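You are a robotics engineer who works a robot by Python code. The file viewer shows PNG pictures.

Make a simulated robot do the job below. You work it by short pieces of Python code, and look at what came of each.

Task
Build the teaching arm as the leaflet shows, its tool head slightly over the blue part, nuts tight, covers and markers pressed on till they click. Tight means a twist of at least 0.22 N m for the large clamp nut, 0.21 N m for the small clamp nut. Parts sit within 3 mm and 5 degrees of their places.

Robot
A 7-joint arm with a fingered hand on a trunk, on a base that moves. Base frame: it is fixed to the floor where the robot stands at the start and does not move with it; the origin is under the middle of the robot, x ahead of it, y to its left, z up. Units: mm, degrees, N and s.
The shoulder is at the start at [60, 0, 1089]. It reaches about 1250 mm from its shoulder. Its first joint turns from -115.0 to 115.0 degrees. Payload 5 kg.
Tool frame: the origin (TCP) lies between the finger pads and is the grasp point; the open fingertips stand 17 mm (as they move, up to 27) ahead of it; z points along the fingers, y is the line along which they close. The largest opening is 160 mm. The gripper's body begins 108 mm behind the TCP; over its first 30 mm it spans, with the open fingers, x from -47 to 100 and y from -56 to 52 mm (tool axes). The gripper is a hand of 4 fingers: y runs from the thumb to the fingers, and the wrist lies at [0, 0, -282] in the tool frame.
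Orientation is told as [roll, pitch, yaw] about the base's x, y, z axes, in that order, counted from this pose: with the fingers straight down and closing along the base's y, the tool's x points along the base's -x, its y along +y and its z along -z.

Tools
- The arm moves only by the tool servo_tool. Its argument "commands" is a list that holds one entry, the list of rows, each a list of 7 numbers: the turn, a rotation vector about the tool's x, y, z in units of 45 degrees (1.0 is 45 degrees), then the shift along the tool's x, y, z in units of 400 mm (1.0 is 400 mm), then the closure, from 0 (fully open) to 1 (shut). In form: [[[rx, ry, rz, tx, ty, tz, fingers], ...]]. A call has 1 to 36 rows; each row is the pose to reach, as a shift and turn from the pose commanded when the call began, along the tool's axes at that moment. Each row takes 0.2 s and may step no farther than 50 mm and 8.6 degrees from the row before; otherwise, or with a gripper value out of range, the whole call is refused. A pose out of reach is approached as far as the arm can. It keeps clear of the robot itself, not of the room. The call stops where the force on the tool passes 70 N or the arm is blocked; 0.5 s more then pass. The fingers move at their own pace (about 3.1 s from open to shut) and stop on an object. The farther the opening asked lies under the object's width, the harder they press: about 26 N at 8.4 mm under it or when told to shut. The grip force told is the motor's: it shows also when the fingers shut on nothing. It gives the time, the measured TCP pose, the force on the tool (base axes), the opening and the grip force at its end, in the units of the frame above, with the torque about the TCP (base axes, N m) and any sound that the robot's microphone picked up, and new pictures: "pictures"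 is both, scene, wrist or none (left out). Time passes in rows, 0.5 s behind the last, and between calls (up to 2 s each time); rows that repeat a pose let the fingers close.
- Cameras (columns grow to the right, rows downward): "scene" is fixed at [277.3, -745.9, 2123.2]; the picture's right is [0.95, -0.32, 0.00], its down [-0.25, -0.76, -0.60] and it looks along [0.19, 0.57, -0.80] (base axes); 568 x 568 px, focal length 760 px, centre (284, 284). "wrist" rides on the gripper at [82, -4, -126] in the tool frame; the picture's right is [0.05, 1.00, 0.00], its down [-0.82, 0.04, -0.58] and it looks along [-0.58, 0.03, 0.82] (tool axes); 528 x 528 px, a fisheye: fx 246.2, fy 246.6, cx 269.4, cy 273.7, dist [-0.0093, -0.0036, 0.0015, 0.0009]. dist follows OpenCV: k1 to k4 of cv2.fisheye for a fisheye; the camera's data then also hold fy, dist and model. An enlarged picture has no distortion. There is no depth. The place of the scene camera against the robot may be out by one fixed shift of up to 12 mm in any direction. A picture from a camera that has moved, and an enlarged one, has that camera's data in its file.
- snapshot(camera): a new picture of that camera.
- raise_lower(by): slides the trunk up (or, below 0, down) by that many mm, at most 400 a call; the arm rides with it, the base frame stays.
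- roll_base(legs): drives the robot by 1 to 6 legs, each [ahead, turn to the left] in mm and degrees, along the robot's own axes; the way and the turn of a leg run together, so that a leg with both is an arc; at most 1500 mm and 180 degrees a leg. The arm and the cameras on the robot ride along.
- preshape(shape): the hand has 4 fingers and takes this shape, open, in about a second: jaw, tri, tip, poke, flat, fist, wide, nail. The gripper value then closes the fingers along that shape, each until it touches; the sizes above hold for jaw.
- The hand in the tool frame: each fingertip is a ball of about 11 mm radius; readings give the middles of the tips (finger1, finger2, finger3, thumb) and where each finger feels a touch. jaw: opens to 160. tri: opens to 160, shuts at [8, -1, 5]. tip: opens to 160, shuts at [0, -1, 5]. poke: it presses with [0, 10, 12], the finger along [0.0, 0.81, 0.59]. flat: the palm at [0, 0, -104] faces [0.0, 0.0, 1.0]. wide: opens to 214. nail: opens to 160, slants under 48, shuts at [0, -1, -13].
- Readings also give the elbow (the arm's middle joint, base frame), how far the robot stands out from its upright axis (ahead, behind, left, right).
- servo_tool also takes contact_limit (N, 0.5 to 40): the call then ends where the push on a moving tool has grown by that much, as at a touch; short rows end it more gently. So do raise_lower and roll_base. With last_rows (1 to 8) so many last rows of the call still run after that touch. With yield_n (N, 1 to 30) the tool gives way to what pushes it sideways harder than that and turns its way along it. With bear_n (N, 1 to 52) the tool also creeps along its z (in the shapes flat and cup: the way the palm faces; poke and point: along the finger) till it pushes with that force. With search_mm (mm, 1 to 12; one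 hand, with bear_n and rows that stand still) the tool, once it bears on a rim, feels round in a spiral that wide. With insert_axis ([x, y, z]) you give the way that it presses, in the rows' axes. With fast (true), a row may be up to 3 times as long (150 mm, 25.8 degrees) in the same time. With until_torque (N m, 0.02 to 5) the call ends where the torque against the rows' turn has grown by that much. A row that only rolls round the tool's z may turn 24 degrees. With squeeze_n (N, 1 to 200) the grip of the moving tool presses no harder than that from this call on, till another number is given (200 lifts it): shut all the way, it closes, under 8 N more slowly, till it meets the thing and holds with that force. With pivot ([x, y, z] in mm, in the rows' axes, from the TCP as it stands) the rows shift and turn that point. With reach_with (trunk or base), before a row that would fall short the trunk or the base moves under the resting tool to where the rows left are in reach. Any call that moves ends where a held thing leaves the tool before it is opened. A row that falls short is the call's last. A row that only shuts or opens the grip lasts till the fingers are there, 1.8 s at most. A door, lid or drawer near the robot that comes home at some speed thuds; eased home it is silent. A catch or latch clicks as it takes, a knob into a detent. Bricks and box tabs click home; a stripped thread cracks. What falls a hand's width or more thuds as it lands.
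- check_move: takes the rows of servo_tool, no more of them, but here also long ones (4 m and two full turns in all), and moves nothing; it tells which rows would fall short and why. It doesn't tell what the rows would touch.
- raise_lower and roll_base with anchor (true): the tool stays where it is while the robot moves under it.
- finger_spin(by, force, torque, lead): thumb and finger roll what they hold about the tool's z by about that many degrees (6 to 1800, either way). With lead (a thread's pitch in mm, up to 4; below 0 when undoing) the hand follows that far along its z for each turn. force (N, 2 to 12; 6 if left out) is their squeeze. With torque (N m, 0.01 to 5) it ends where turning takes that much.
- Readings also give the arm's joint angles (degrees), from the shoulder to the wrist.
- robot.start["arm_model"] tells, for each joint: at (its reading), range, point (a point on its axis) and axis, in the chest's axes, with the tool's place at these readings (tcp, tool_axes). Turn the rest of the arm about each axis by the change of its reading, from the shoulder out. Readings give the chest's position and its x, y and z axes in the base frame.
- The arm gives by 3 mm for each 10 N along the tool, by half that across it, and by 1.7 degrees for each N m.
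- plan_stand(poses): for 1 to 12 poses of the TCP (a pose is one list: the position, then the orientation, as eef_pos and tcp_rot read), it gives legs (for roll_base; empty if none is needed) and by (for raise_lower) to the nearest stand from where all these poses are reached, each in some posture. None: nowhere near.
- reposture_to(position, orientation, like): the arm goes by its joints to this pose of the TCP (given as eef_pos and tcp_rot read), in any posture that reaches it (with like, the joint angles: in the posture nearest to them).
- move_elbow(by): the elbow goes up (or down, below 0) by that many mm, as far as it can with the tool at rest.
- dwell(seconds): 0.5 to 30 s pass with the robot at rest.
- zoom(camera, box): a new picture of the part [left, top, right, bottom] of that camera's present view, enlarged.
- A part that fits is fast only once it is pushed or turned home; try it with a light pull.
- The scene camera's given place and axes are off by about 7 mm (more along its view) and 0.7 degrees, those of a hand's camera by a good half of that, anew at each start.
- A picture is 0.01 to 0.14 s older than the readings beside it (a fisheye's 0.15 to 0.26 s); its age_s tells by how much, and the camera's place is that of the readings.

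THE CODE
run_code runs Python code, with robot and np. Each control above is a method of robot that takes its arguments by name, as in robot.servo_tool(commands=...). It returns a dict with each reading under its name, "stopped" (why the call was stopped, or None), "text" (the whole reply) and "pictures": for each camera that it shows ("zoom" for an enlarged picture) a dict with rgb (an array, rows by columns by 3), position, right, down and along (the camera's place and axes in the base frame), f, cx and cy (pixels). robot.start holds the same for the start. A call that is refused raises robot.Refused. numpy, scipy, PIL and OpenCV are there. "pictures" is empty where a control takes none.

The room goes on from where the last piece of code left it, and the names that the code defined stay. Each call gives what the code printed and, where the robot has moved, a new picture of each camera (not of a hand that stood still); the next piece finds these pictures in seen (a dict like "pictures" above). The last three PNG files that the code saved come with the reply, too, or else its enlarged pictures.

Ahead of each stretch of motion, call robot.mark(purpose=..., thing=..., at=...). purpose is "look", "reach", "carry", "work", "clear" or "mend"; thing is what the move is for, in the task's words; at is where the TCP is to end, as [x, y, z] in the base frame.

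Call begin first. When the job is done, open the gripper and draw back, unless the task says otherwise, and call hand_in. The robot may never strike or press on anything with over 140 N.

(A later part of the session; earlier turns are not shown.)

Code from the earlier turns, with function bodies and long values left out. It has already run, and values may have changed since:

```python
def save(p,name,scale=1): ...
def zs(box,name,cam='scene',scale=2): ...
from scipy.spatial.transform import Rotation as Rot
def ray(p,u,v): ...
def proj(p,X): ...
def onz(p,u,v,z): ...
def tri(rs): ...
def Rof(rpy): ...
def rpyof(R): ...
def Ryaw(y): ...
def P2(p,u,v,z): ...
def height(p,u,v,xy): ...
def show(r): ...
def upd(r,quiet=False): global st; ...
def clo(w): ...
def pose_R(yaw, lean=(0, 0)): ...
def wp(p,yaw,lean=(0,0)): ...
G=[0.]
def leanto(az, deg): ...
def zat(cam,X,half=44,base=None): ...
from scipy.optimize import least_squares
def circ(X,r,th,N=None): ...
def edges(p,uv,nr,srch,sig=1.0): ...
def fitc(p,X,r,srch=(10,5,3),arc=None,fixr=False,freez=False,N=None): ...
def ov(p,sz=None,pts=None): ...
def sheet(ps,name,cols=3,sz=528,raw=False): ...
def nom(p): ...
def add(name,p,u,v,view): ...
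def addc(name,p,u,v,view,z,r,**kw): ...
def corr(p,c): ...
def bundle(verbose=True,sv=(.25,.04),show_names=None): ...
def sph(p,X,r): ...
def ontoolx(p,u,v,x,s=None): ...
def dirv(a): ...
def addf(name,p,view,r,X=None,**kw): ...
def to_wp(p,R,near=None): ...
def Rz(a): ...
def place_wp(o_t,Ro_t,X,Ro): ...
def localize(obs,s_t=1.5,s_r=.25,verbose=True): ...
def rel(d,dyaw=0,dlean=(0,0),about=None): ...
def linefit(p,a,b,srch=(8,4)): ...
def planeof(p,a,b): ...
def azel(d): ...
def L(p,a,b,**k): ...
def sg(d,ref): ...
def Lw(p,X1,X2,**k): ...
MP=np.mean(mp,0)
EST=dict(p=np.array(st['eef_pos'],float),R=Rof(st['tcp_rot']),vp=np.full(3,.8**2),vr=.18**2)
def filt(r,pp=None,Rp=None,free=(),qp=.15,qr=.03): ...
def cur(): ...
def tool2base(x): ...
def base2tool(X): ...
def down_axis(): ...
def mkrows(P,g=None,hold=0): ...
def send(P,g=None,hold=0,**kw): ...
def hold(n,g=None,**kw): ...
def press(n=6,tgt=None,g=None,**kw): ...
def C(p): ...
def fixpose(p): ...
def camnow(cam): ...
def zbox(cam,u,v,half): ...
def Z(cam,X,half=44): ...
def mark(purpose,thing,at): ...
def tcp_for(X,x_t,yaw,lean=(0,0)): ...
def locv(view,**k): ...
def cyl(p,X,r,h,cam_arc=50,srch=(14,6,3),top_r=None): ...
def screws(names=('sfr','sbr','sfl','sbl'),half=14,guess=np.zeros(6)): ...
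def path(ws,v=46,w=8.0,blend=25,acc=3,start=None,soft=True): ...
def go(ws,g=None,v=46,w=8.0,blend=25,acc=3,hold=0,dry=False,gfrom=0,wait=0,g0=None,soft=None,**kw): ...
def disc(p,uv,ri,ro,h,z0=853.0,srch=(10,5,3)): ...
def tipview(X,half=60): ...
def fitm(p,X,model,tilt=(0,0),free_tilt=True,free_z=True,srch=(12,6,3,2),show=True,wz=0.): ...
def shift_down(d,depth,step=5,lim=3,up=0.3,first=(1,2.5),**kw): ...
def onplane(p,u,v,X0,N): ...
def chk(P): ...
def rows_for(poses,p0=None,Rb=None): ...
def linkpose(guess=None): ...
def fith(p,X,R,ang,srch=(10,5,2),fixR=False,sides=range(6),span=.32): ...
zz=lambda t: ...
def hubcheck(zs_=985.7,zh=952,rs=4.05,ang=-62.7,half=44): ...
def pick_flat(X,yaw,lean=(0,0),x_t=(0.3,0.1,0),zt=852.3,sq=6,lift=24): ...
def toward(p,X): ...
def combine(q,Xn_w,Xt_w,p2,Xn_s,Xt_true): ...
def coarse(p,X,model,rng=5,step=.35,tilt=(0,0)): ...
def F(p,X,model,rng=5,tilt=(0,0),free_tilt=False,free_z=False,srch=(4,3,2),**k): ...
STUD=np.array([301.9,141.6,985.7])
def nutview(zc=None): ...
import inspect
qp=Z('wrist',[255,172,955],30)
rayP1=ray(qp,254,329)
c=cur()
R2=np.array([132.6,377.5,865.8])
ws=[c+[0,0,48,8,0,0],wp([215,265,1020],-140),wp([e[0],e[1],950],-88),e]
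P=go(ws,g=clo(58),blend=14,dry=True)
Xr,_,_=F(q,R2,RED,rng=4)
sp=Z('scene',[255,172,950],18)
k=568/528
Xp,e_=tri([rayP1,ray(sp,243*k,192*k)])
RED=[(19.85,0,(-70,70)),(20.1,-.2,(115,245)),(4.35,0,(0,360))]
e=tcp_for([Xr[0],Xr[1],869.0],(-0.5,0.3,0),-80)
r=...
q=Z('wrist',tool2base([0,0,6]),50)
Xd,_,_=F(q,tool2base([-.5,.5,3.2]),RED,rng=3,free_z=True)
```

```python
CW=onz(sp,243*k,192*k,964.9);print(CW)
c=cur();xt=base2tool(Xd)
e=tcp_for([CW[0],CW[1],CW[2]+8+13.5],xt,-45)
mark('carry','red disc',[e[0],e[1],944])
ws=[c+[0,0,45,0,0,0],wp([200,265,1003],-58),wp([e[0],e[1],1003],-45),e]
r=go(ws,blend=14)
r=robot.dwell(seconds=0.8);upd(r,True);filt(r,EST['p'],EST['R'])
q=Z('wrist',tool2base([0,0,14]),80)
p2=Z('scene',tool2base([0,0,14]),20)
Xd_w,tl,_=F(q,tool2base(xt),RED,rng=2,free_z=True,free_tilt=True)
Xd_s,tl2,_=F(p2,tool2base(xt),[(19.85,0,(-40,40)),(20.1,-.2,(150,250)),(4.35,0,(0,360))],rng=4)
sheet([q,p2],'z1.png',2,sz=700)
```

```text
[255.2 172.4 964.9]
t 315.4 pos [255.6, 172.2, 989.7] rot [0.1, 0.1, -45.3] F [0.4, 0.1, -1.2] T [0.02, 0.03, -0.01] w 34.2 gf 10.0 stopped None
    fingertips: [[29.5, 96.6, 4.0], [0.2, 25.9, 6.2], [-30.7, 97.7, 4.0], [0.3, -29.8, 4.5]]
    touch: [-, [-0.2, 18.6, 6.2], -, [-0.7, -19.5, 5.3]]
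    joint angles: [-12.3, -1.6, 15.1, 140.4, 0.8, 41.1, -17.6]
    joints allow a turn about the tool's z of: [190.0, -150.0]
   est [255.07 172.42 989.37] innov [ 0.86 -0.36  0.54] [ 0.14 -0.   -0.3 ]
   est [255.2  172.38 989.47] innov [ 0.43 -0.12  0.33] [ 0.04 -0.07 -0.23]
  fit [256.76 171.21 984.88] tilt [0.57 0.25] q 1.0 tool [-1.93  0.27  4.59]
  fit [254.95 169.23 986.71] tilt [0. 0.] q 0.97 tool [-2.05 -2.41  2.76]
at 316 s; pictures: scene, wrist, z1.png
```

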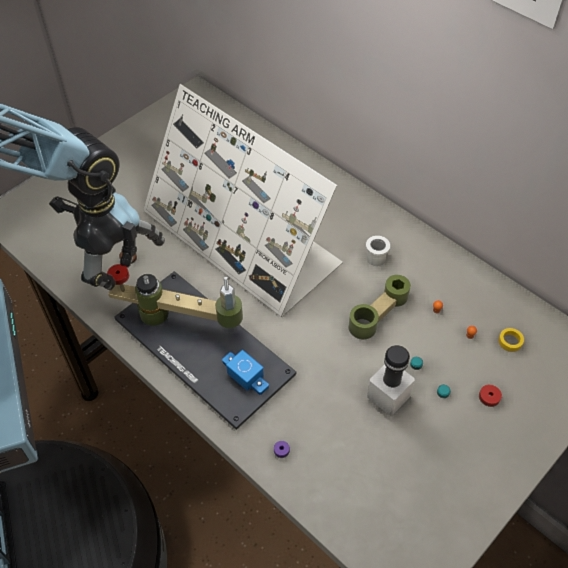

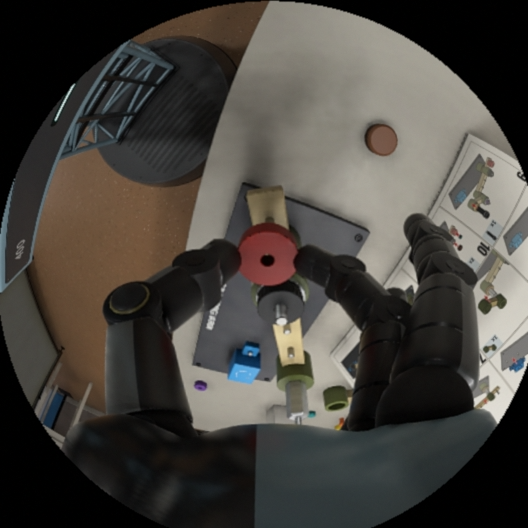

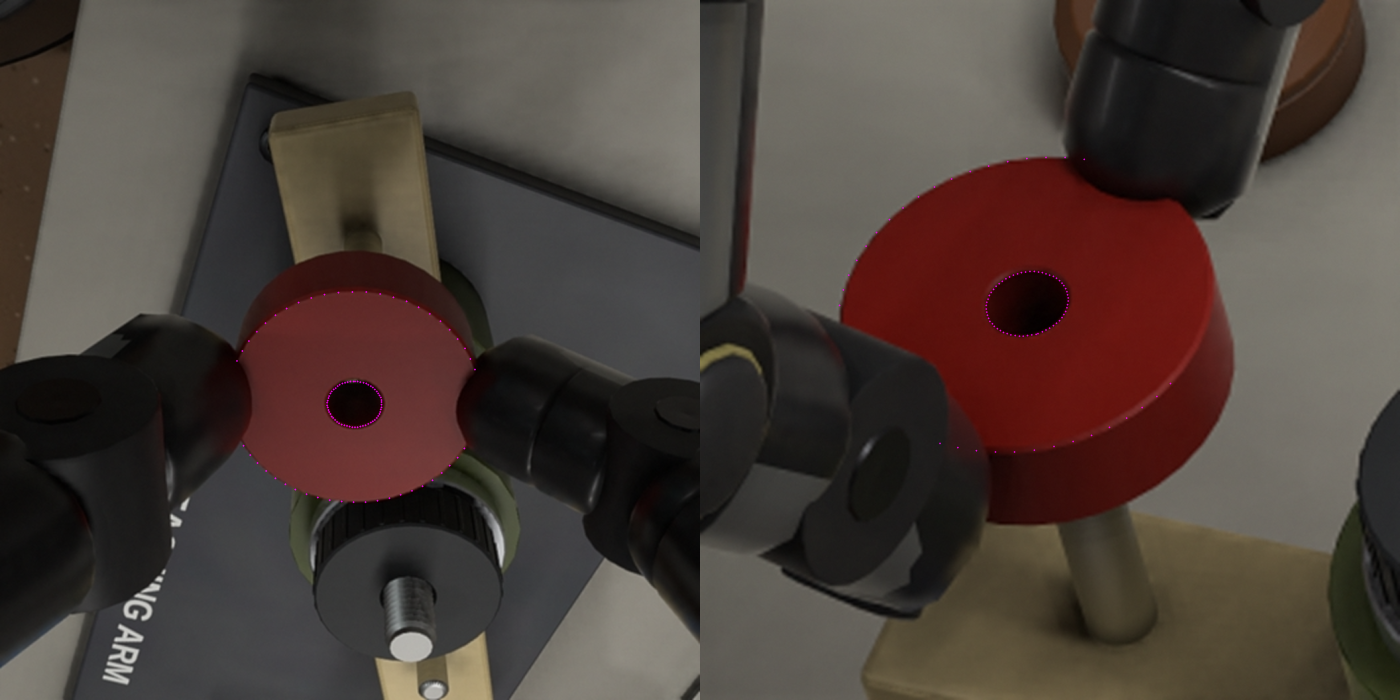

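```python
q=Z('wrist',tool2base([0,0,6]),44)
Xd_w,tl,_=F(q,tool2base(xt),RED,rng=2,free_z=True,free_tilt=True)
qs=Z('wrist',STUD-[0,0,6],24)
Sw=fitc(qs,STUD,3.9,srch=(14,6,3));print('stud',Sw)
Nw=fitc(qs,STUD-[0,0,15],18.6,arc=(-90,30));print('nut',Nw)
qt=Z('wrist',[248,177,927],26)
ss=Z('scene',STUD-[0,0,6],12)
Ss=fitc(ss,STUD,3.9,srch=(14,6,3));print('stud scene',Ss)
sheet([q,qs,qt,ss],'z1.png',2)
print(combine(q,Xd_w,Sw[0],p2,Xd_s,STUD))
```

```text
fit [255.56 172.41 986.96] tilt [0.53 0.13] q 0.99 tool [-0.24  0.27  2.51]
stud (array([304. , 142.3, 985.7]), np.float64(3.9906422994535395), np.float64(1.0))
nut (array([305.2, 138.9, 970.7]), np.float64(16.388262035007674), np.float64(0.38095238095238093))
stud scene (array([301.9, 141.1, 985.7]), np.float64(4.42616890750453), np.float64(0.7083333333333334))
  wrist only [253.5  171.74 986.96] both [254.74 170.8  984.67] [0.2, 0.2] shift [-2.07 -0.67  0.  ]
(array([254.7, 170.8, 984.7]), array([253.5, 171.7, 987. ]))
at 316 s; pictures: z1.png
```

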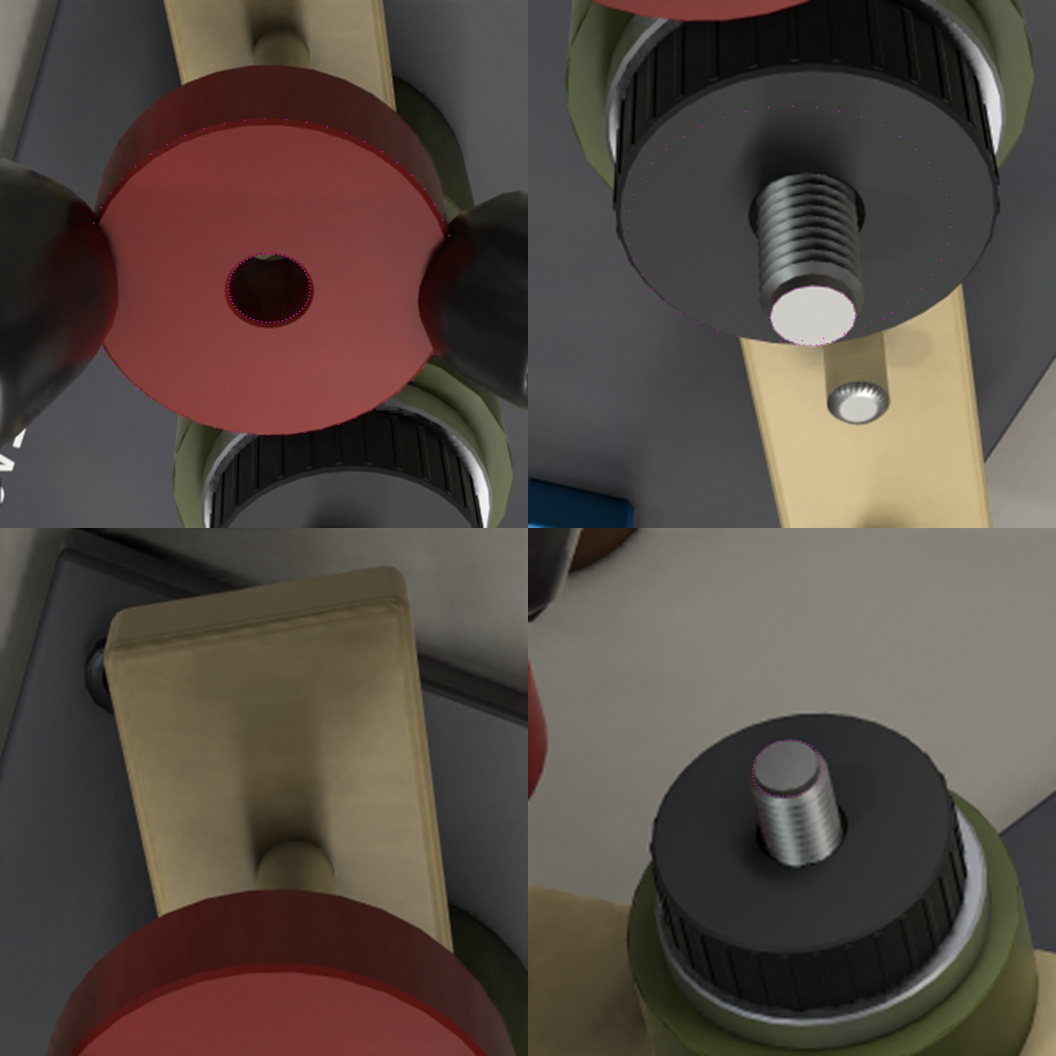

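```python
def reg(obs,held_w=None,held_s=None,zt=None,sp_=1.2,sr_=.2,verbose=True):
    """obs: list of (wrist picture, point on the seen ray, true point, sigma). held_w/(held_s): (picture, point on the ray). zt: (tool z of the held point, sigma)"""
    o0=tool2base(MP);c0=EST['p'].copy()
    def T(x,X): return c0+x[:3]+Rot.from_rotvec(x[3:6],degrees=True).apply(np.array(X,float)-c0)
    def perp(o,Xr,X):
        d=(Xr-o)/np.linalg.norm(Xr-o);return (X-o)-d*((X-o)@d)
    def res(x):
        R=[x[:3]/sp_,x[3:6]/sr_]
        for p,Xr,Xt,s in obs: R.append(perp(T(x,p['position']),T(x,Xr),np.array(Xt,float))/s)
        if held_w is not None:
            H=x[6:9];R.append(perp(T(x,held_w[0]['position']),T(x,held_w[1]),H)/.1)
            if held_s is not None: R.append(perp(np.array(held_s[0]['position']),np.array(held_s[1]),H)/.2)
            R.append([(H[2]-T(x,held_w[1])[2])/(zt or 1.)])
        return np.concatenate(R)
    x0=np.r_[np.zeros(6),held_w[1]] if held_w is not None else np.zeros(6)
    o=least_squares(res,x0);x=o.x;cov=np.linalg.inv(o.jac.T@o.jac)
    with np.printoptions(precision=2):
        print('  pose corr',x[:6],'held',x[6:],'+-',np.sqrt(np.diag(cov))[6:],'chi2',round(2*o.cost,1))
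        if verbose: print('  res',np.round(np.linalg.norm(o.fun[6:6+3*((len(o.fun)-6)//3)].reshape(-1,3),axis=1),1))
    return x
zb=CW[2]-38.1
CWb=np.array([CW[0],CW[1],zb])
az=np.degrees(np.arctan2(*(qt['position']-CWb)[[1,0]]))
Pb=fitc(qt,onz(qt,296,345,zb),3.95,arc=(az-75,az+75),srch=(6,3,2),fixr=True);print(Pb)
print('scene base',onz(sp,293*k,367*k,zb))
M1=fitc(qs,onz(qs,330,408,946.5),2.4,srch=(5,3,2));print(M1)
sm=Z('scene',[368,97,946],16)
m1s=fitc(sm,[349.6,109.6,946.5],2.4,srch=(10,4,2));m2s=fitc(sm,[386.6,85.6,946.5],2.4,srch=(10,4,2));print(m1s,m2s)
x=reg([(qs,Sw[0],STUD,.2),(qt,Pb[0],CWb,.3),(qs,M1[0],m1s[0],.4)],(q,Xd_w),(p2,Xd_s))
sheet([qt,qs,sm],'z1.png',3)
```

```text
(array([255.8, 174.4, 926.8]), 3.95, np.float64(0.8461538461538461))
scene base [255.  172.4 926.8]
(array([353. , 109.8, 946.5]), np.float64(2.449226042851565), np.float64(0.95))
(array([349.9, 109.6, 946.5]), np.float64(2.9484618029353475), np.float64(0.85)) (array([386.9,  85.6, 946.5]), np.float64(2.655428599246342), np.float64(1.0))
  pose corr [-0.29 -2.19 -2.1   0.01  0.07  0.02] held [255.03 170.41 985.32] +- [0.16 0.2  0.28] chi2 12.2
  res [0.4 1.7 1.3 0.3 0.6]
at 316 s; pictures: z1.png
```

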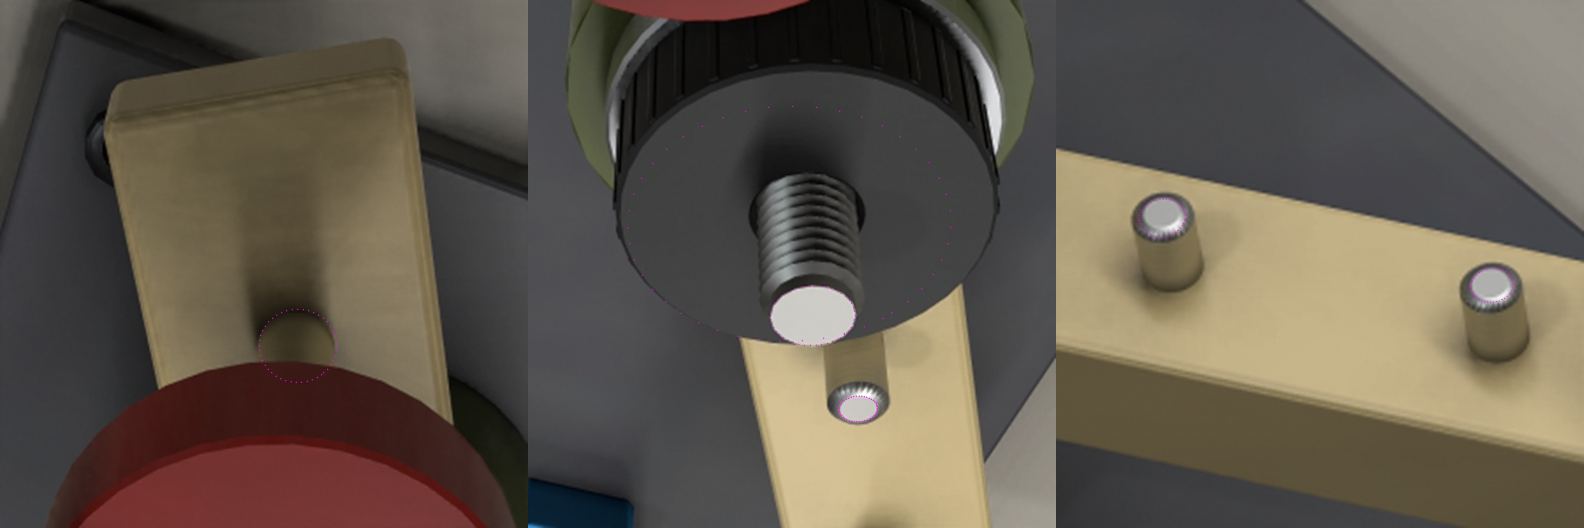

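```python
r=shift_down([0.2,1.75],48,step=5,lim=3)
print(cur())
q=Z('wrist',tool2base([0,0,6]),50)
```

```text
t 319.7 pos [254.2, 174.9, 943.8] rot [0.1, 0.0, -45.3] F [-0.3, -0.3, 0.2] T [0.04, 0.02, 0.01] w 34.2 gf 10.6 stopped stopped in row 14: the force on the tool changed by as much as was asked; the commanded pose now lies on the row's line, as far along as the tool got
    fingertips: [[29.5, 96.6, 4.0], [0.2, 25.9, 6.2], [-30.7, 97.7, 4.0], [0.3, -29.8, 4.5]]
    touch: [-, [0.4, 17.6, 6.2], -, [-0.5, -19.8, 4.9]]
    joint angles: [-12.9, 3.8, 15.5, 142.6, -1.8, 33.6, -14.5]
    joints allow a turn about the tool's z of: [190.0, -160.0]
    stopped in row 14: the force on the tool changed by as much as was asked; the commanded pose now lies on the row's line, as far along as the tool got
   est [255.09 174.33 943.8 ] innov [-1.2   0.77 -0.01] [ 0.03 -0.06 -0.18]
[255.1 174.3 943.8 -45.2   0.   -0. ]
at 320 s; pictures: scene, wrist, 444_zoom.png
```

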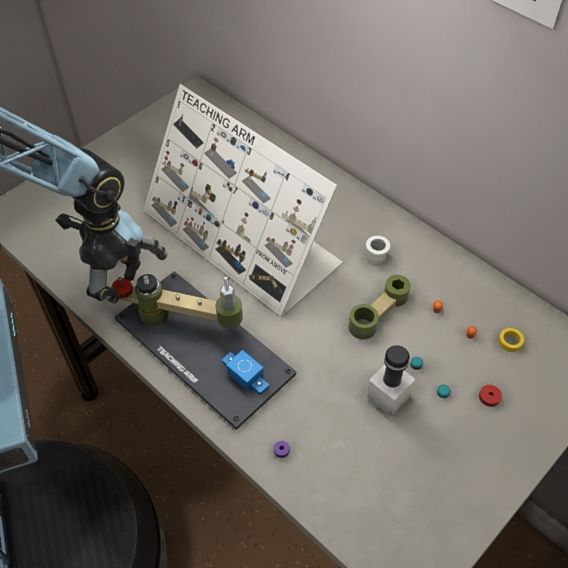

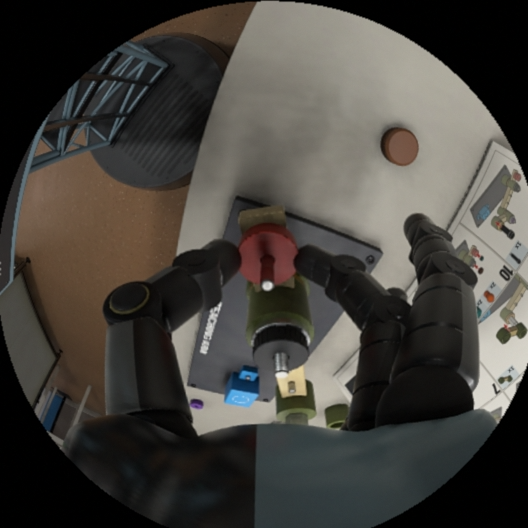

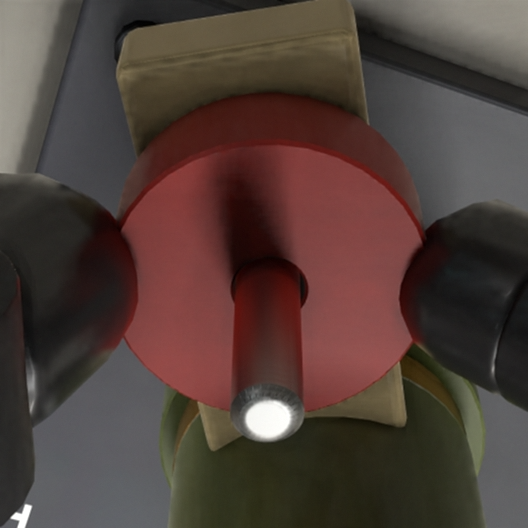

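```python
c=cur()
mark('clear','red disc',c+[0,0,60,0,0,0])
r=hold(1,clo(54))
R1=np.array([847.6,-237.4,865.8])
mark('reach','second red disc',[R1[0],R1[1],869])
e=tcp_for([R1[0],R1[1],895],(-0.5,0.3,0),-90)
ws=[c+[0,0,85,0,0,0],wp([380,70,1075],-52),wp([700,-140,1065],-80),wp([e[0]-8,e[1]+4,1010],-90),wp([e[0],e[1],950],-90),e]
P=go(ws,g=clo(54),blend=20,dry=True)
print(np.round(P,0))
```

```text
t 321.5 pos [254.2, 174.9, 943.7] rot [0.1, 0.0, -45.3] F [-0.2, 0.2, 0.4] T [-0.03, 0.0, -0.03] w 54.0 gf 0.2 stopped None
    mean force: [0.05, -0.04, 0.48]
    fingertips: [[29.6, 125.5, -15.0], [0.3, 37.6, 5.6], [-30.2, 121.7, -12.1], [-0.8, -38.6, 3.8]]
    joint angles: [-12.9, 3.8, 15.5, 142.6, -1.8, 33.5, -14.5]
    joints allow a turn about the tool's z of: [190.0, -160.0]
25 every row is in reach
[[ 255.  174.  959.  -45.    0.   -0.]
 [ 255.  174.  989.  -45.    0.   -0.]
 [ 267.  165. 1030.  -46.    0.   -0.]
 [ 299.  138. 1045.  -48.    0.   -0.]
 [ 332.  110. 1057.  -49.    0.   -0.]
 [ 366.   82. 1069.  -51.    0.   -0.]
 [ 402.   55. 1074.  -54.    0.   -0.]
 [ 440.   31. 1073.  -57.    0.   -0.]
 [ 478.    6. 1072.  -61.    0.    0.]
 [ 516.  -19. 1071.  -64.    0.    0.]
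 [ 554.  -44. 1070.  -67.    0.    0.]
 [ 591.  -69. 1068.  -70.    0.    0.]
 [ 629.  -94. 1067.  -74.    0.    0.]
 [ 667. -118. 1066.  -77.    0.    0.]
 [ 704. -143. 1062.  -80.    0.    0.]
 [ 741. -167. 1049.  -83.    0.    0.]
 [ 776. -191. 1035.  -85.    0.    0.]
 [ 812. -215. 1020.  -88.    0.    0.]
 [ 840. -233.  992.  -90.    0.    0.]
 [ 846. -236.  948.  -90.    0.    0.]
 [ 847. -237.  918.  -90.    0.    0.]
 [ 847. -237.  903.  -90.    0.    0.]
 [ 847. -237.  897.  -90.    0.    0.]
 [ 847. -237.  895.  -90.    0.    0.]
 [ 847. -237.  895.  -90.    0.    0.]]
at 321 s; pictures: scene, wrist
```

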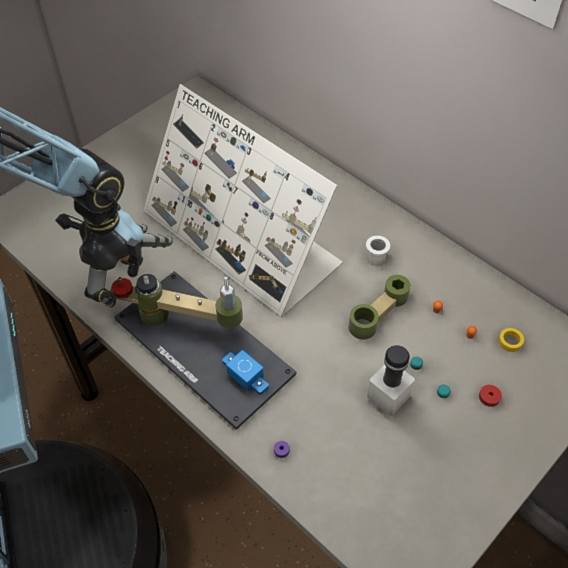

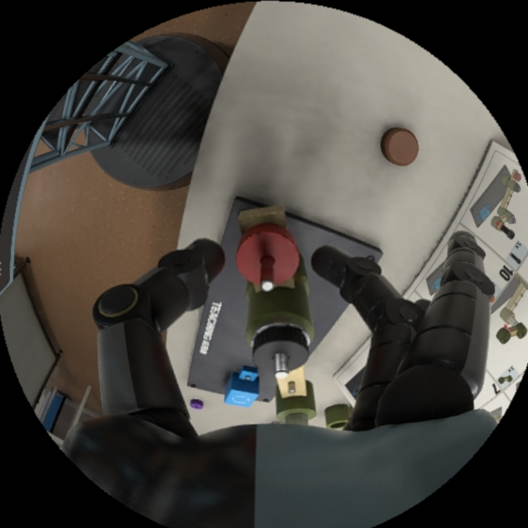

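```python
def settle(s=0.8):
    r=robot.dwell(seconds=s);upd(r,True);filt(r,EST['p'],EST['R']);return r
r=send(P,clo(54));settle(.6)
q=Z('wrist',R1,40)
Xr,_,_=F(q,R1,RED,rng=4)
```

```text
t 327.1 pos [846.2, -236.6, 894.0] rot [-0.1, 0.0, -90.1] F [-0.1, 1.0, -0.3] T [0.01, 0.03, 0.02] w 54.0 gf 0.0 stopped None
    fingertips: [[29.6, 125.5, -15.0], [0.3, 37.6, 5.6], [-29.7, 122.2, -13.1], [-0.8, -38.6, 3.8]]
    joint angles: [13.4, 70.1, -5.4, 30.6, 5.1, 79.5, -15.8]
    joints allow a turn about the tool's z of: [190.0, -160.0]
   est [ 846.5  -236.68  894.23] innov [-1.1  0.3 -1. ] [ 0.   0.1 -0.1]
   est [ 846.41 -236.65  894.13] innov [-0.2   0.08 -0.23] [ 0.    0.05 -0.05]
  fit [ 850.23 -236.69  865.8 ] tilt [0. 0.] q 1.0 tool [-0.04  3.85 28.32]
at 328 s; pictures: scene, wrist, 451_zoom.png
```

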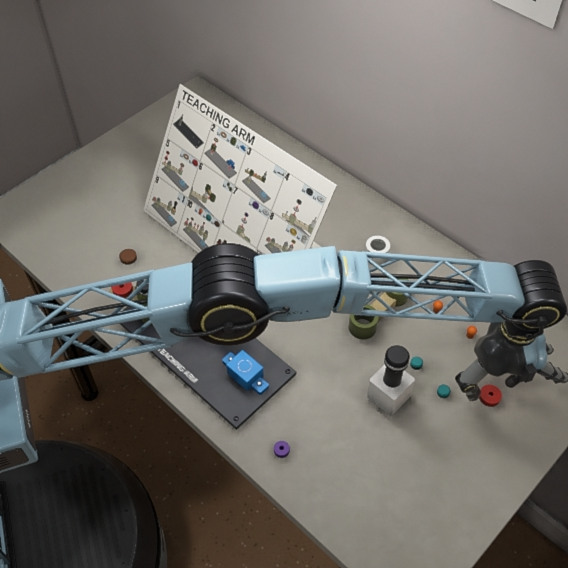

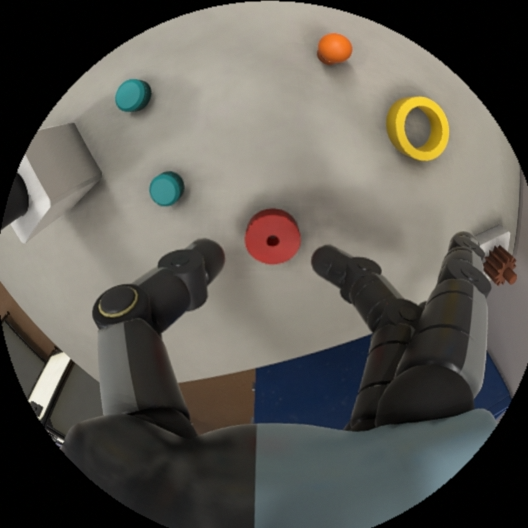

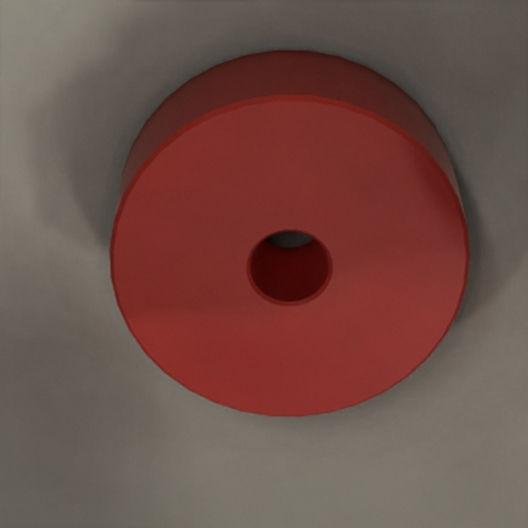

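```python
V={}
V['m2']=Z('wrist',[876.5,-103.6,866],26);V['teal']=Z('wrist',[770.5,-200,860],28);V['yel']=Z('wrist',[944,-142,862],42);V['teal2']=Z('wrist',[747,-129,860],26)
sheet([V['m2'],V['teal'],V['yel'],V['teal2']],'z1.png',2)
Voff=Xr-R1
e=tcp_for([Xr[0],Xr[1],868.8],(-0.5,0.3,0),-90)
a=e+[0,0,17,0,0,0]
r=go([a,e],v=8,acc=1,blend=2,contact_limit=3,g=clo(50))
if not r['stopped']:
    r=hold(2,1.0,squeeze_n=10)
q=Z('wrist',tool2base([0,0,6]),44)
Xd,_,_=F(q,tool2base([-.5,.5,3.2]),RED,rng=3,free_z=True)
```

```text
t 329.2 pos [850.1, -235.3, 869.6] rot [-0.1, 0.0, -90.1] F [0.5, 0.5, -0.2] T [0.02, 0.0, -0.01] w 50.3 gf 0.0 stopped None
    fingertips: [[30.4, 123.2, -13.4], [-0.5, 35.1, 6.4], [-30.9, 120.8, -12.7], [-0.1, -36.6, 3.7]]
    joint angles: [13.4, 72.1, -5.3, 29.5, 5.1, 78.7, -15.7]
    joints allow a turn about the tool's z of: [190.0, -160.0]
   est [ 849.99 -235.91  869.06] innov [0.17 0.89 0.8 ] [ 0.   0.1 -0.1]
t 331.0 pos [850.2, -235.4, 869.4] rot [-0.2, 0.0, -90.1] F [-0.7, -0.1, -0.6] T [-0.02, 0.02, 0.0] w 35.1 gf 10.7 stopped None
    mean force: [0.03, -0.16, -0.05]
    fingertips: [[30.5, 107.7, -0.6], [-0.6, 26.4, 6.1], [-30.0, 105.9, 0.2], [-0.2, -30.1, 4.1]]
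    touch: [-, [-2.0, 18.3, 6.2], -, [2.4, -20.8, 5.8]]
    joint angles: [13.4, 72.1, -5.3, 29.5, 5.1, 78.7, -15.7]
    joints allow a turn about the tool's z of: [190.0, -160.0]
  fit [ 849.76 -236.19  866.15] tilt [0. 0.] q 0.99 tool [-0.28 -0.23  2.91]
at 331 s; pictures: scene, wrist, z1.png
```

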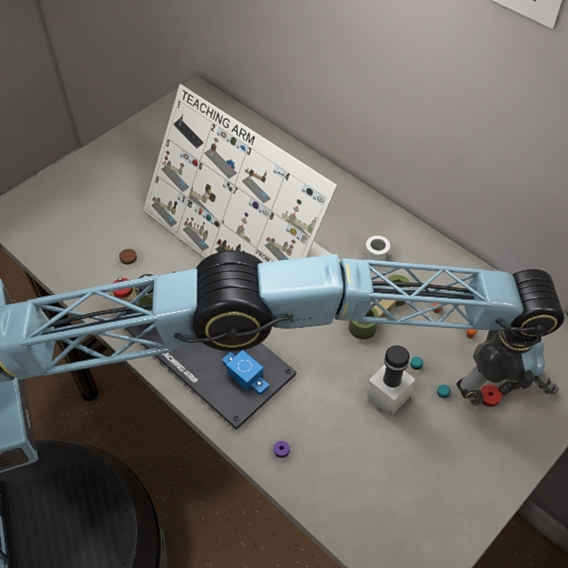

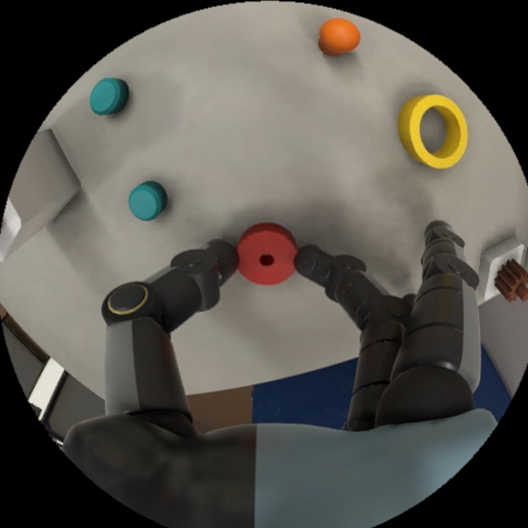

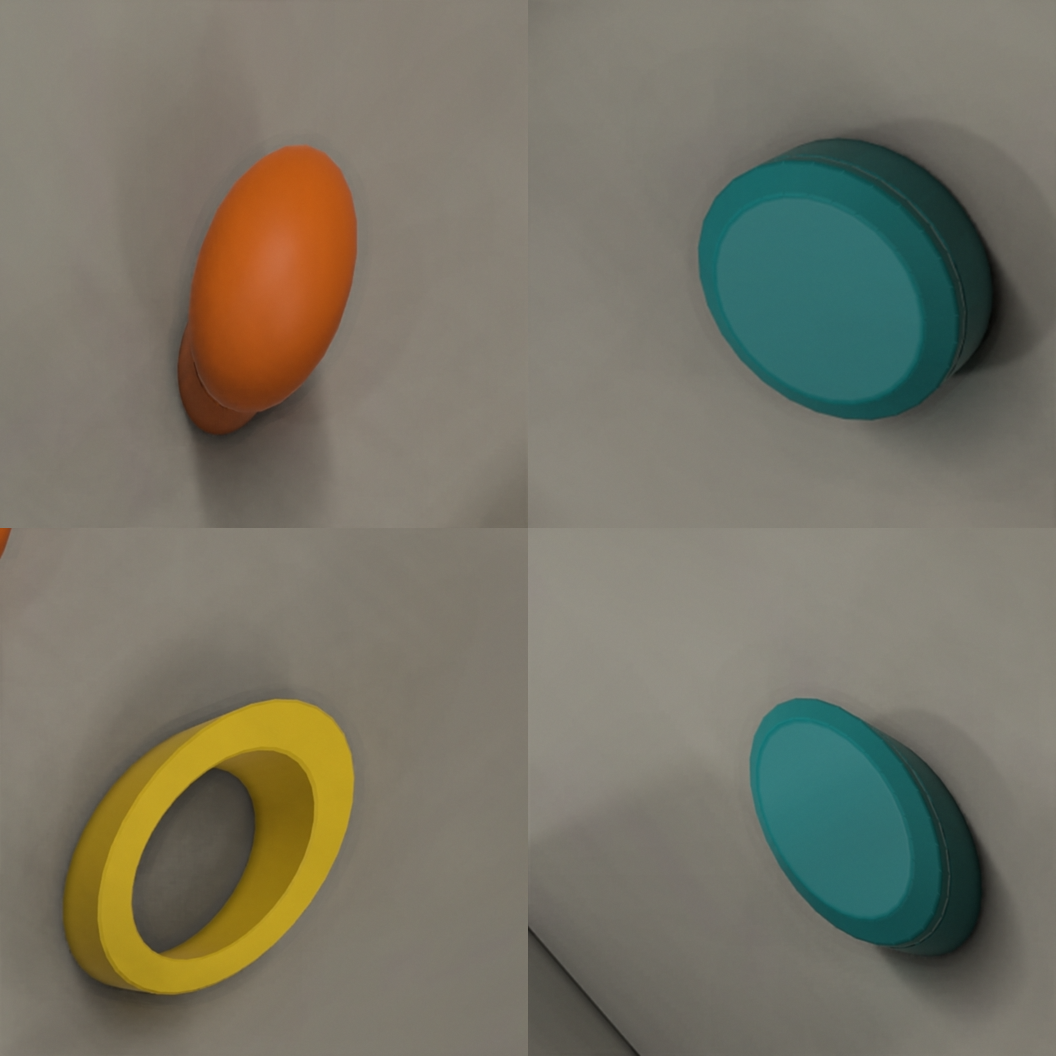

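```python
c=cur();xt=base2tool(Xd)
e=tcp_for([CW[0],CW[1]+1,CW[2]+8+13.5],xt,-45)
mark('carry','second red disc',[e[0],e[1],957])
ws=[c+[0,0,70,0,0,0],wp([825,-222,1005],-89),wp([700,-140,1066],-80),wp([385,68,1076],-52),wp([e[0]+6,e[1]-5,1040],-45),wp([e[0],e[1],1010],-45),e]
P=go(ws,blend=16,dry=True);print(np.round(P[:,:4],0))
r=send(P);settle(.9)
def disc_over_pin(xt):
    global q,p2,qs,qt
    q=Z('wrist',tool2base([0,0,6]),44);p2=Z('scene',tool2base([0,0,14]),20)
    Xd_w,tl,_=F(q,tool2base(xt),RED,rng=2,free_z=True,free_tilt=True)
    Xd_s,_,_=F(p2,Xd_w,[(19.85,0,(-40,40)),(20.1,-.2,(150,250)),(4.35,0,(0,360))],rng=4)
    qs=Z('wrist',STUD-[0,0,6],24)
    Sw=F(qs,STUD,[(3.95,0,(0,360))],rng=4)
    M1=F(qs,[349.9,109.6,946.5]+(Sw[0]-STUD),[(2.45,0,(0,360))],rng=2)
    return Xd_w,tl,Xd_s,Sw[0],M1[0]
Xd_w,tl,Xd_s,Sw,M1=disc_over_pin(xt)
x=reg([(qs,Sw,STUD,.2),(qs,M1,[349.9,109.6,946.5],.4)],(q,Xd_w),(p2,Xd_s))
sheet([q,p2,qs],'z1.png',3)
```

```text
25 every row is in reach
[[ 850. -236.  884.  -90.]
 [ 850. -236.  913.  -90.]
 [ 843. -232.  956.  -90.]
 [ 827. -223.  996.  -89.]
 [ 796. -203. 1019.  -87.]
 [ 762. -181. 1036.  -84.]
 [ 728. -158. 1052.  -82.]
 [ 693. -135. 1065.  -79.]
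 [ 656. -111. 1067.  -76.]
 [ 620.  -87. 1069.  -73.]
 [ 583.  -63. 1070.  -70.]
 [ 546.  -39. 1071.  -66.]
 [ 510.  -14. 1072.  -63.]
 [ 473.   10. 1073.  -60.]
 [ 436.   34. 1074.  -57.]
 [ 400.   58. 1075.  -53.]
 [ 365.   84. 1070.  -51.]
 [ 332.  111. 1060.  -49.]
 [ 298.  138. 1051.  -47.]
 [ 266.  165. 1037.  -45.]
 [ 257.  172. 1012.  -45.]
 [ 255.  174.  997.  -45.]
 [ 255.  174.  991.  -45.]
 [ 255.  174.  989.  -45.]
 [ 255.  174.  989.  -45.]]
t 332.1 pos [852.1, -238.9, 910.1] rot [-0.1, 0.0, -90.1] F [0.4, -0.1, 1.0] T [0.05, 0.1, 0.0] w 14.8 gf 0.1 stopped stopped in row 4: the held thing left the tool; the commanded pose is now the measured one
    fingertips: [[30.4, 123.1, -12.7], [-0.6, 15.9, 6.3], [-29.8, 120.5, -12.0], [-0.6, -22.3, 3.8]]
    joint angles: [13.6, 70.9, -5.1, 26.5, 4.8, 82.7, -15.6]
    joints allow a turn about the tool's z of: [190.0, -160.0]
    stopped in row 4: the held thing left the tool; the commanded pose is now the measured one
   est [ 850.47 -236.66  910.1 ] innov [ 2.22 -3.06  0.  ] [ 0.    0.07 -0.08]
   est [ 850.48 -236.79  910.41] innov [ 0.03 -0.54  0.6 ] [-0.1  -0.04 -0.06]
  fit [ 848.23 -240.17  905.8 ] tilt [-1.38  1.16] q 0.74 tool [-3.38 -2.24  4.61]
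  fit [ 852.24 -243.84  905.8 ] tilt [0. 0.] q 0.71 tool [-7.05  1.77  4.61]
  fit [297.9 137.6 985.7] tilt [0. 0.] q 0.0 tool [ 373.86 -552.96  -75.1 ]
  fit [343.9 103.6 946.5] tilt [0. 0.] q 0.0 tool [ 339.92 -506.91  -35.91]
  pose corr [ 4.9  -1.33  0.04  0.26 -0.14 -0.45] held [ 853.13 -242.84  903.74] +- [0.49 0.44 0.97] chi2 75.4
  res [2.6 6.2 0.5 0.8]
at 333 s; pictures: scene, wrist, z1.png
```

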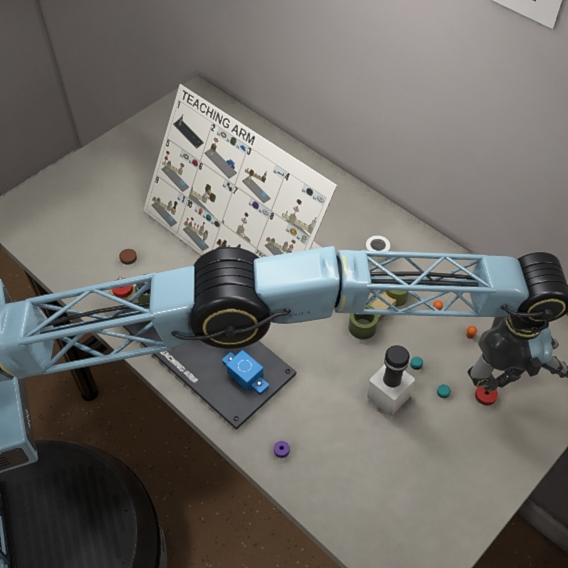

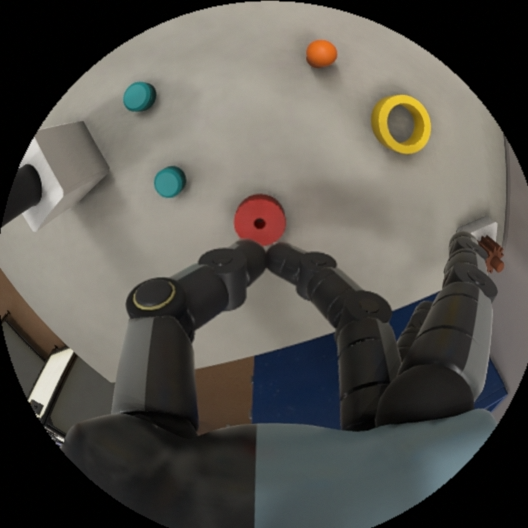

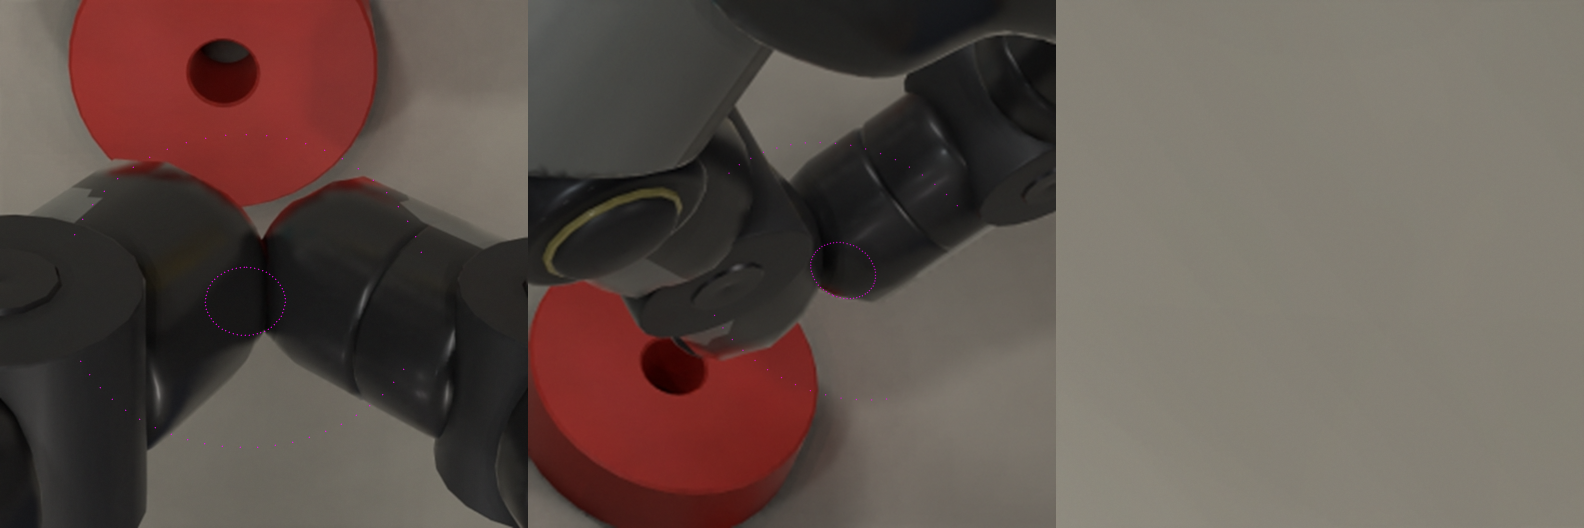

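```python
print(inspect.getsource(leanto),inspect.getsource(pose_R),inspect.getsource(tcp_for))
q=Z('wrist',[843,-237,865.8],40)
X0=onz(BASEW:=C(seen['wrist']),259.5,223,865.8);print(X0)
Xr,_,_=F(q,X0,[(19.85,0,(-70,70)),(4.35,0,(0,360))],rng=4)
s_=Z('scene',X0,14);print(F(s_,X0,[(19.85,0,(-70,70)),(4.35,0,(0,360))],rng=5))
sheet([q,s_],'z1.png',2)
```

```text
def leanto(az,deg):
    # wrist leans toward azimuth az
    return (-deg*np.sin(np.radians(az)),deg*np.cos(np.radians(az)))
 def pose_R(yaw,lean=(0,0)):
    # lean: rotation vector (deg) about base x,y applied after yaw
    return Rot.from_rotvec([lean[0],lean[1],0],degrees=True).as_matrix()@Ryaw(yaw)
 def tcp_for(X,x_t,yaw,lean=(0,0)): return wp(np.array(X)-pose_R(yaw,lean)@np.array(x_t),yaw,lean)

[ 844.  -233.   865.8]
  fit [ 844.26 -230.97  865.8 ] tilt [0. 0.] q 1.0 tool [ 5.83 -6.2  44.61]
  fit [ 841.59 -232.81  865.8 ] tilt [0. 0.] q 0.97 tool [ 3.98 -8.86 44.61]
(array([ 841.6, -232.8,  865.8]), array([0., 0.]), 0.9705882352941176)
at 333 s; pictures: z1.png
```

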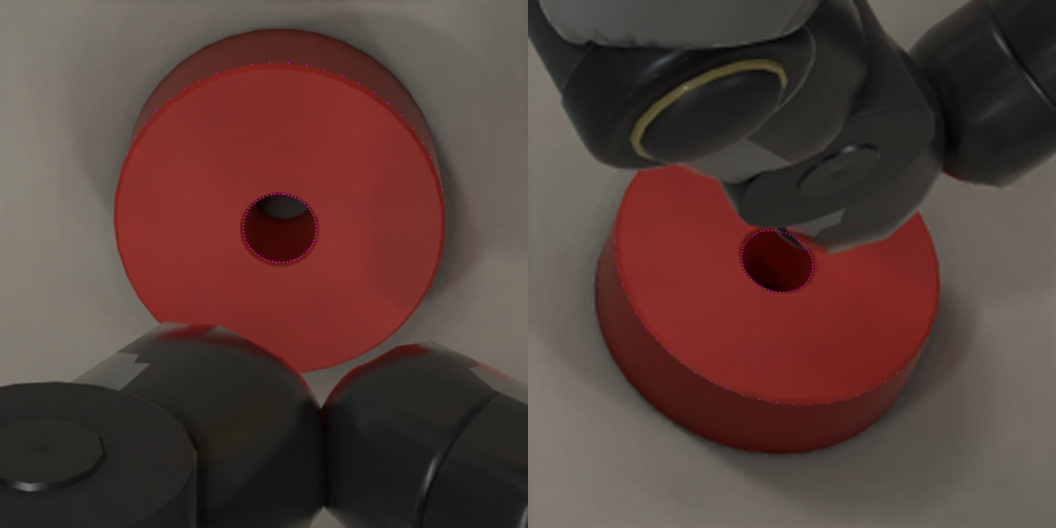

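```python
LN=lambda yaw,d=2.0: leanto(yaw-90,d)   # wrist toward the thumb: both tips level
e=tcp_for([Xr[0],Xr[1]-.3,865.8],(-0.5,0.3,-0.5),-90,LN(-90))
mark('mend','second red disc',e)
a=e+[0,0,27,0,0,0]
P=np.vstack([path([a],v=4,acc=1,soft=False),path([e+[0,0,5,0,0,0]],v=5,acc=1,start=a,soft=False),[e+[0,0,z,0,0,0] for z in (3.5,2,.7,-.5)]])
r=send(P,clo(51),contact_limit=2.5)
q=Z('wrist',tool2base([0,0,6]),44)
Xd,_,_=F(q,tool2base([-.5,.5,2]),RED,rng=3,free_z=True)
```

```text
t 336.6 pos [844.1, -230.6, 870.4] rot [2.0, -0.2, -90.1] F [-0.2, 0.5, -0.1] T [0.01, 0.04, -0.02] w 51.4 gf 0.0 stopped stopped in row 15: the force on the tool changed by as much as was asked; the commanded pose now lies on the row's line, as far along as the tool got
    fingertips: [[29.7, 121.6, -10.8], [0.0, 36.1, 6.4], [-30.0, 124.8, -15.0], [-0.1, -38.6, 3.5]]
    touch: [-, -, -, [6.2, -43.4, 19.0]]
    joint angles: [13.1, 67.3, -4.8, 39.4, 5.0, 71.4, -15.9]
    joints allow a turn about the tool's z of: [200.0, -170.0]
    stopped in row 15: the force on the tool changed by as much as was asked; the commanded pose now lies on the row's line, as far along as the tool got
   est [ 844.   -230.73  870.4 ] innov [ 0.13  0.17 -0.01] [-0.2  0.  -0.1]
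  fit [ 844.56 -231.19  866.55] tilt [0. 0.] q 1.0 tool [-0.45  0.42  3.87]
at 337 s; pictures: scene, wrist, 471_zoom.png
```

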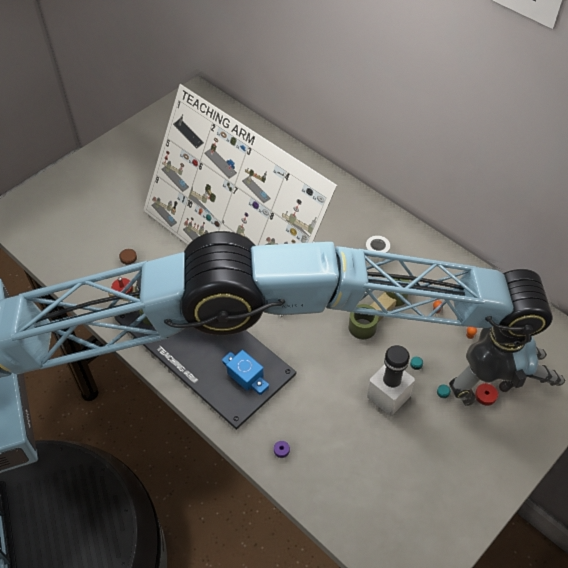

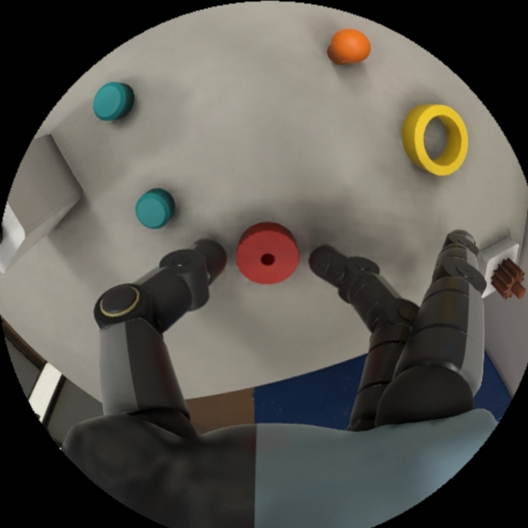

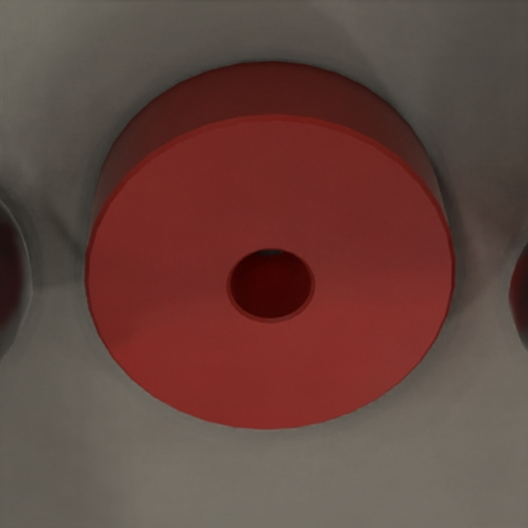

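```python
Xr=np.array([Xd[0],Xd[1]-.4,865.8])
e=tcp_for([Xr[0],Xr[1],890],(0.3,0.1,0),-90)
r=go([e],v=12,acc=1,soft=False)
r=robot.preshape(shape='nail');upd(r);G[0]=0
r=hold(2,clo(44))
q=Z('wrist',Xr,44)
Xr,_,_=F(q,Xr,RED,rng=3)
```

```text
t 337.4 pos [843.5, -232.9, 889.3] rot [0.3, -0.3, -90.0] F [0.4, 0.2, -0.4] T [0.01, -0.04, -0.02] w 51.4 gf 0.1 stopped None
    fingertips: [[29.7, 121.6, -10.8], [0.0, 36.1, 6.4], [-30.0, 124.8, -15.0], [-0.1, -38.6, 3.5]]
    joint angles: [13.2, 68.8, -5.0, 33.8, 4.7, 77.2, -15.6]
    joints allow a turn about the tool's z of: [200.0, -160.0]
   est [ 844.26 -232.09  889.64] innov [-0.96 -1.01 -0.7 ] [-0.3 -0.3  0. ]
t 338.3 pos [843.5, -232.8, 889.1] rot [0.2, -0.3, -90.0] F [-0.2, 0.8, -0.6] T [0.02, -0.02, 0.01] w 160.0 gf 0.0 stopped None
    fingertips: [[29.7, 121.6, -10.8], [-0.3, 89.9, 6.7], [-30.0, 124.8, -15.0], [-0.1, -89.6, 4.8]]
    joint angles: [13.2, 68.8, -5.0, 33.8, 4.7, 77.2, -15.6]
t 341.9 pos [843.6, -232.8, 889.1] rot [0.2, -0.3, -90.0] F [-0.3, 0.0, 0.4] T [-0.02, 0.02, -0.01] w 46.7 gf 0.1 stopped None
    mean force: [-0.03, 0.03, -0.12]
    fingertips: [[30.1, 117.9, -9.7], [0.1, 33.4, -12.4], [-30.0, 124.8, -15.0], [0.1, -36.1, -14.5]]
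    joint angles: [13.2, 68.8, -5.0, 33.8, 4.7, 77.2, -15.6]
    joints allow a turn about the tool's z of: [200.0, -160.0]
  fit [ 844.45 -230.47  865.8 ] tilt [0. 0.] q 1.0 tool [ 1.65  0.16 23.84]
at 342 s; pictures: scene, wrist, 476_zoom.png
```

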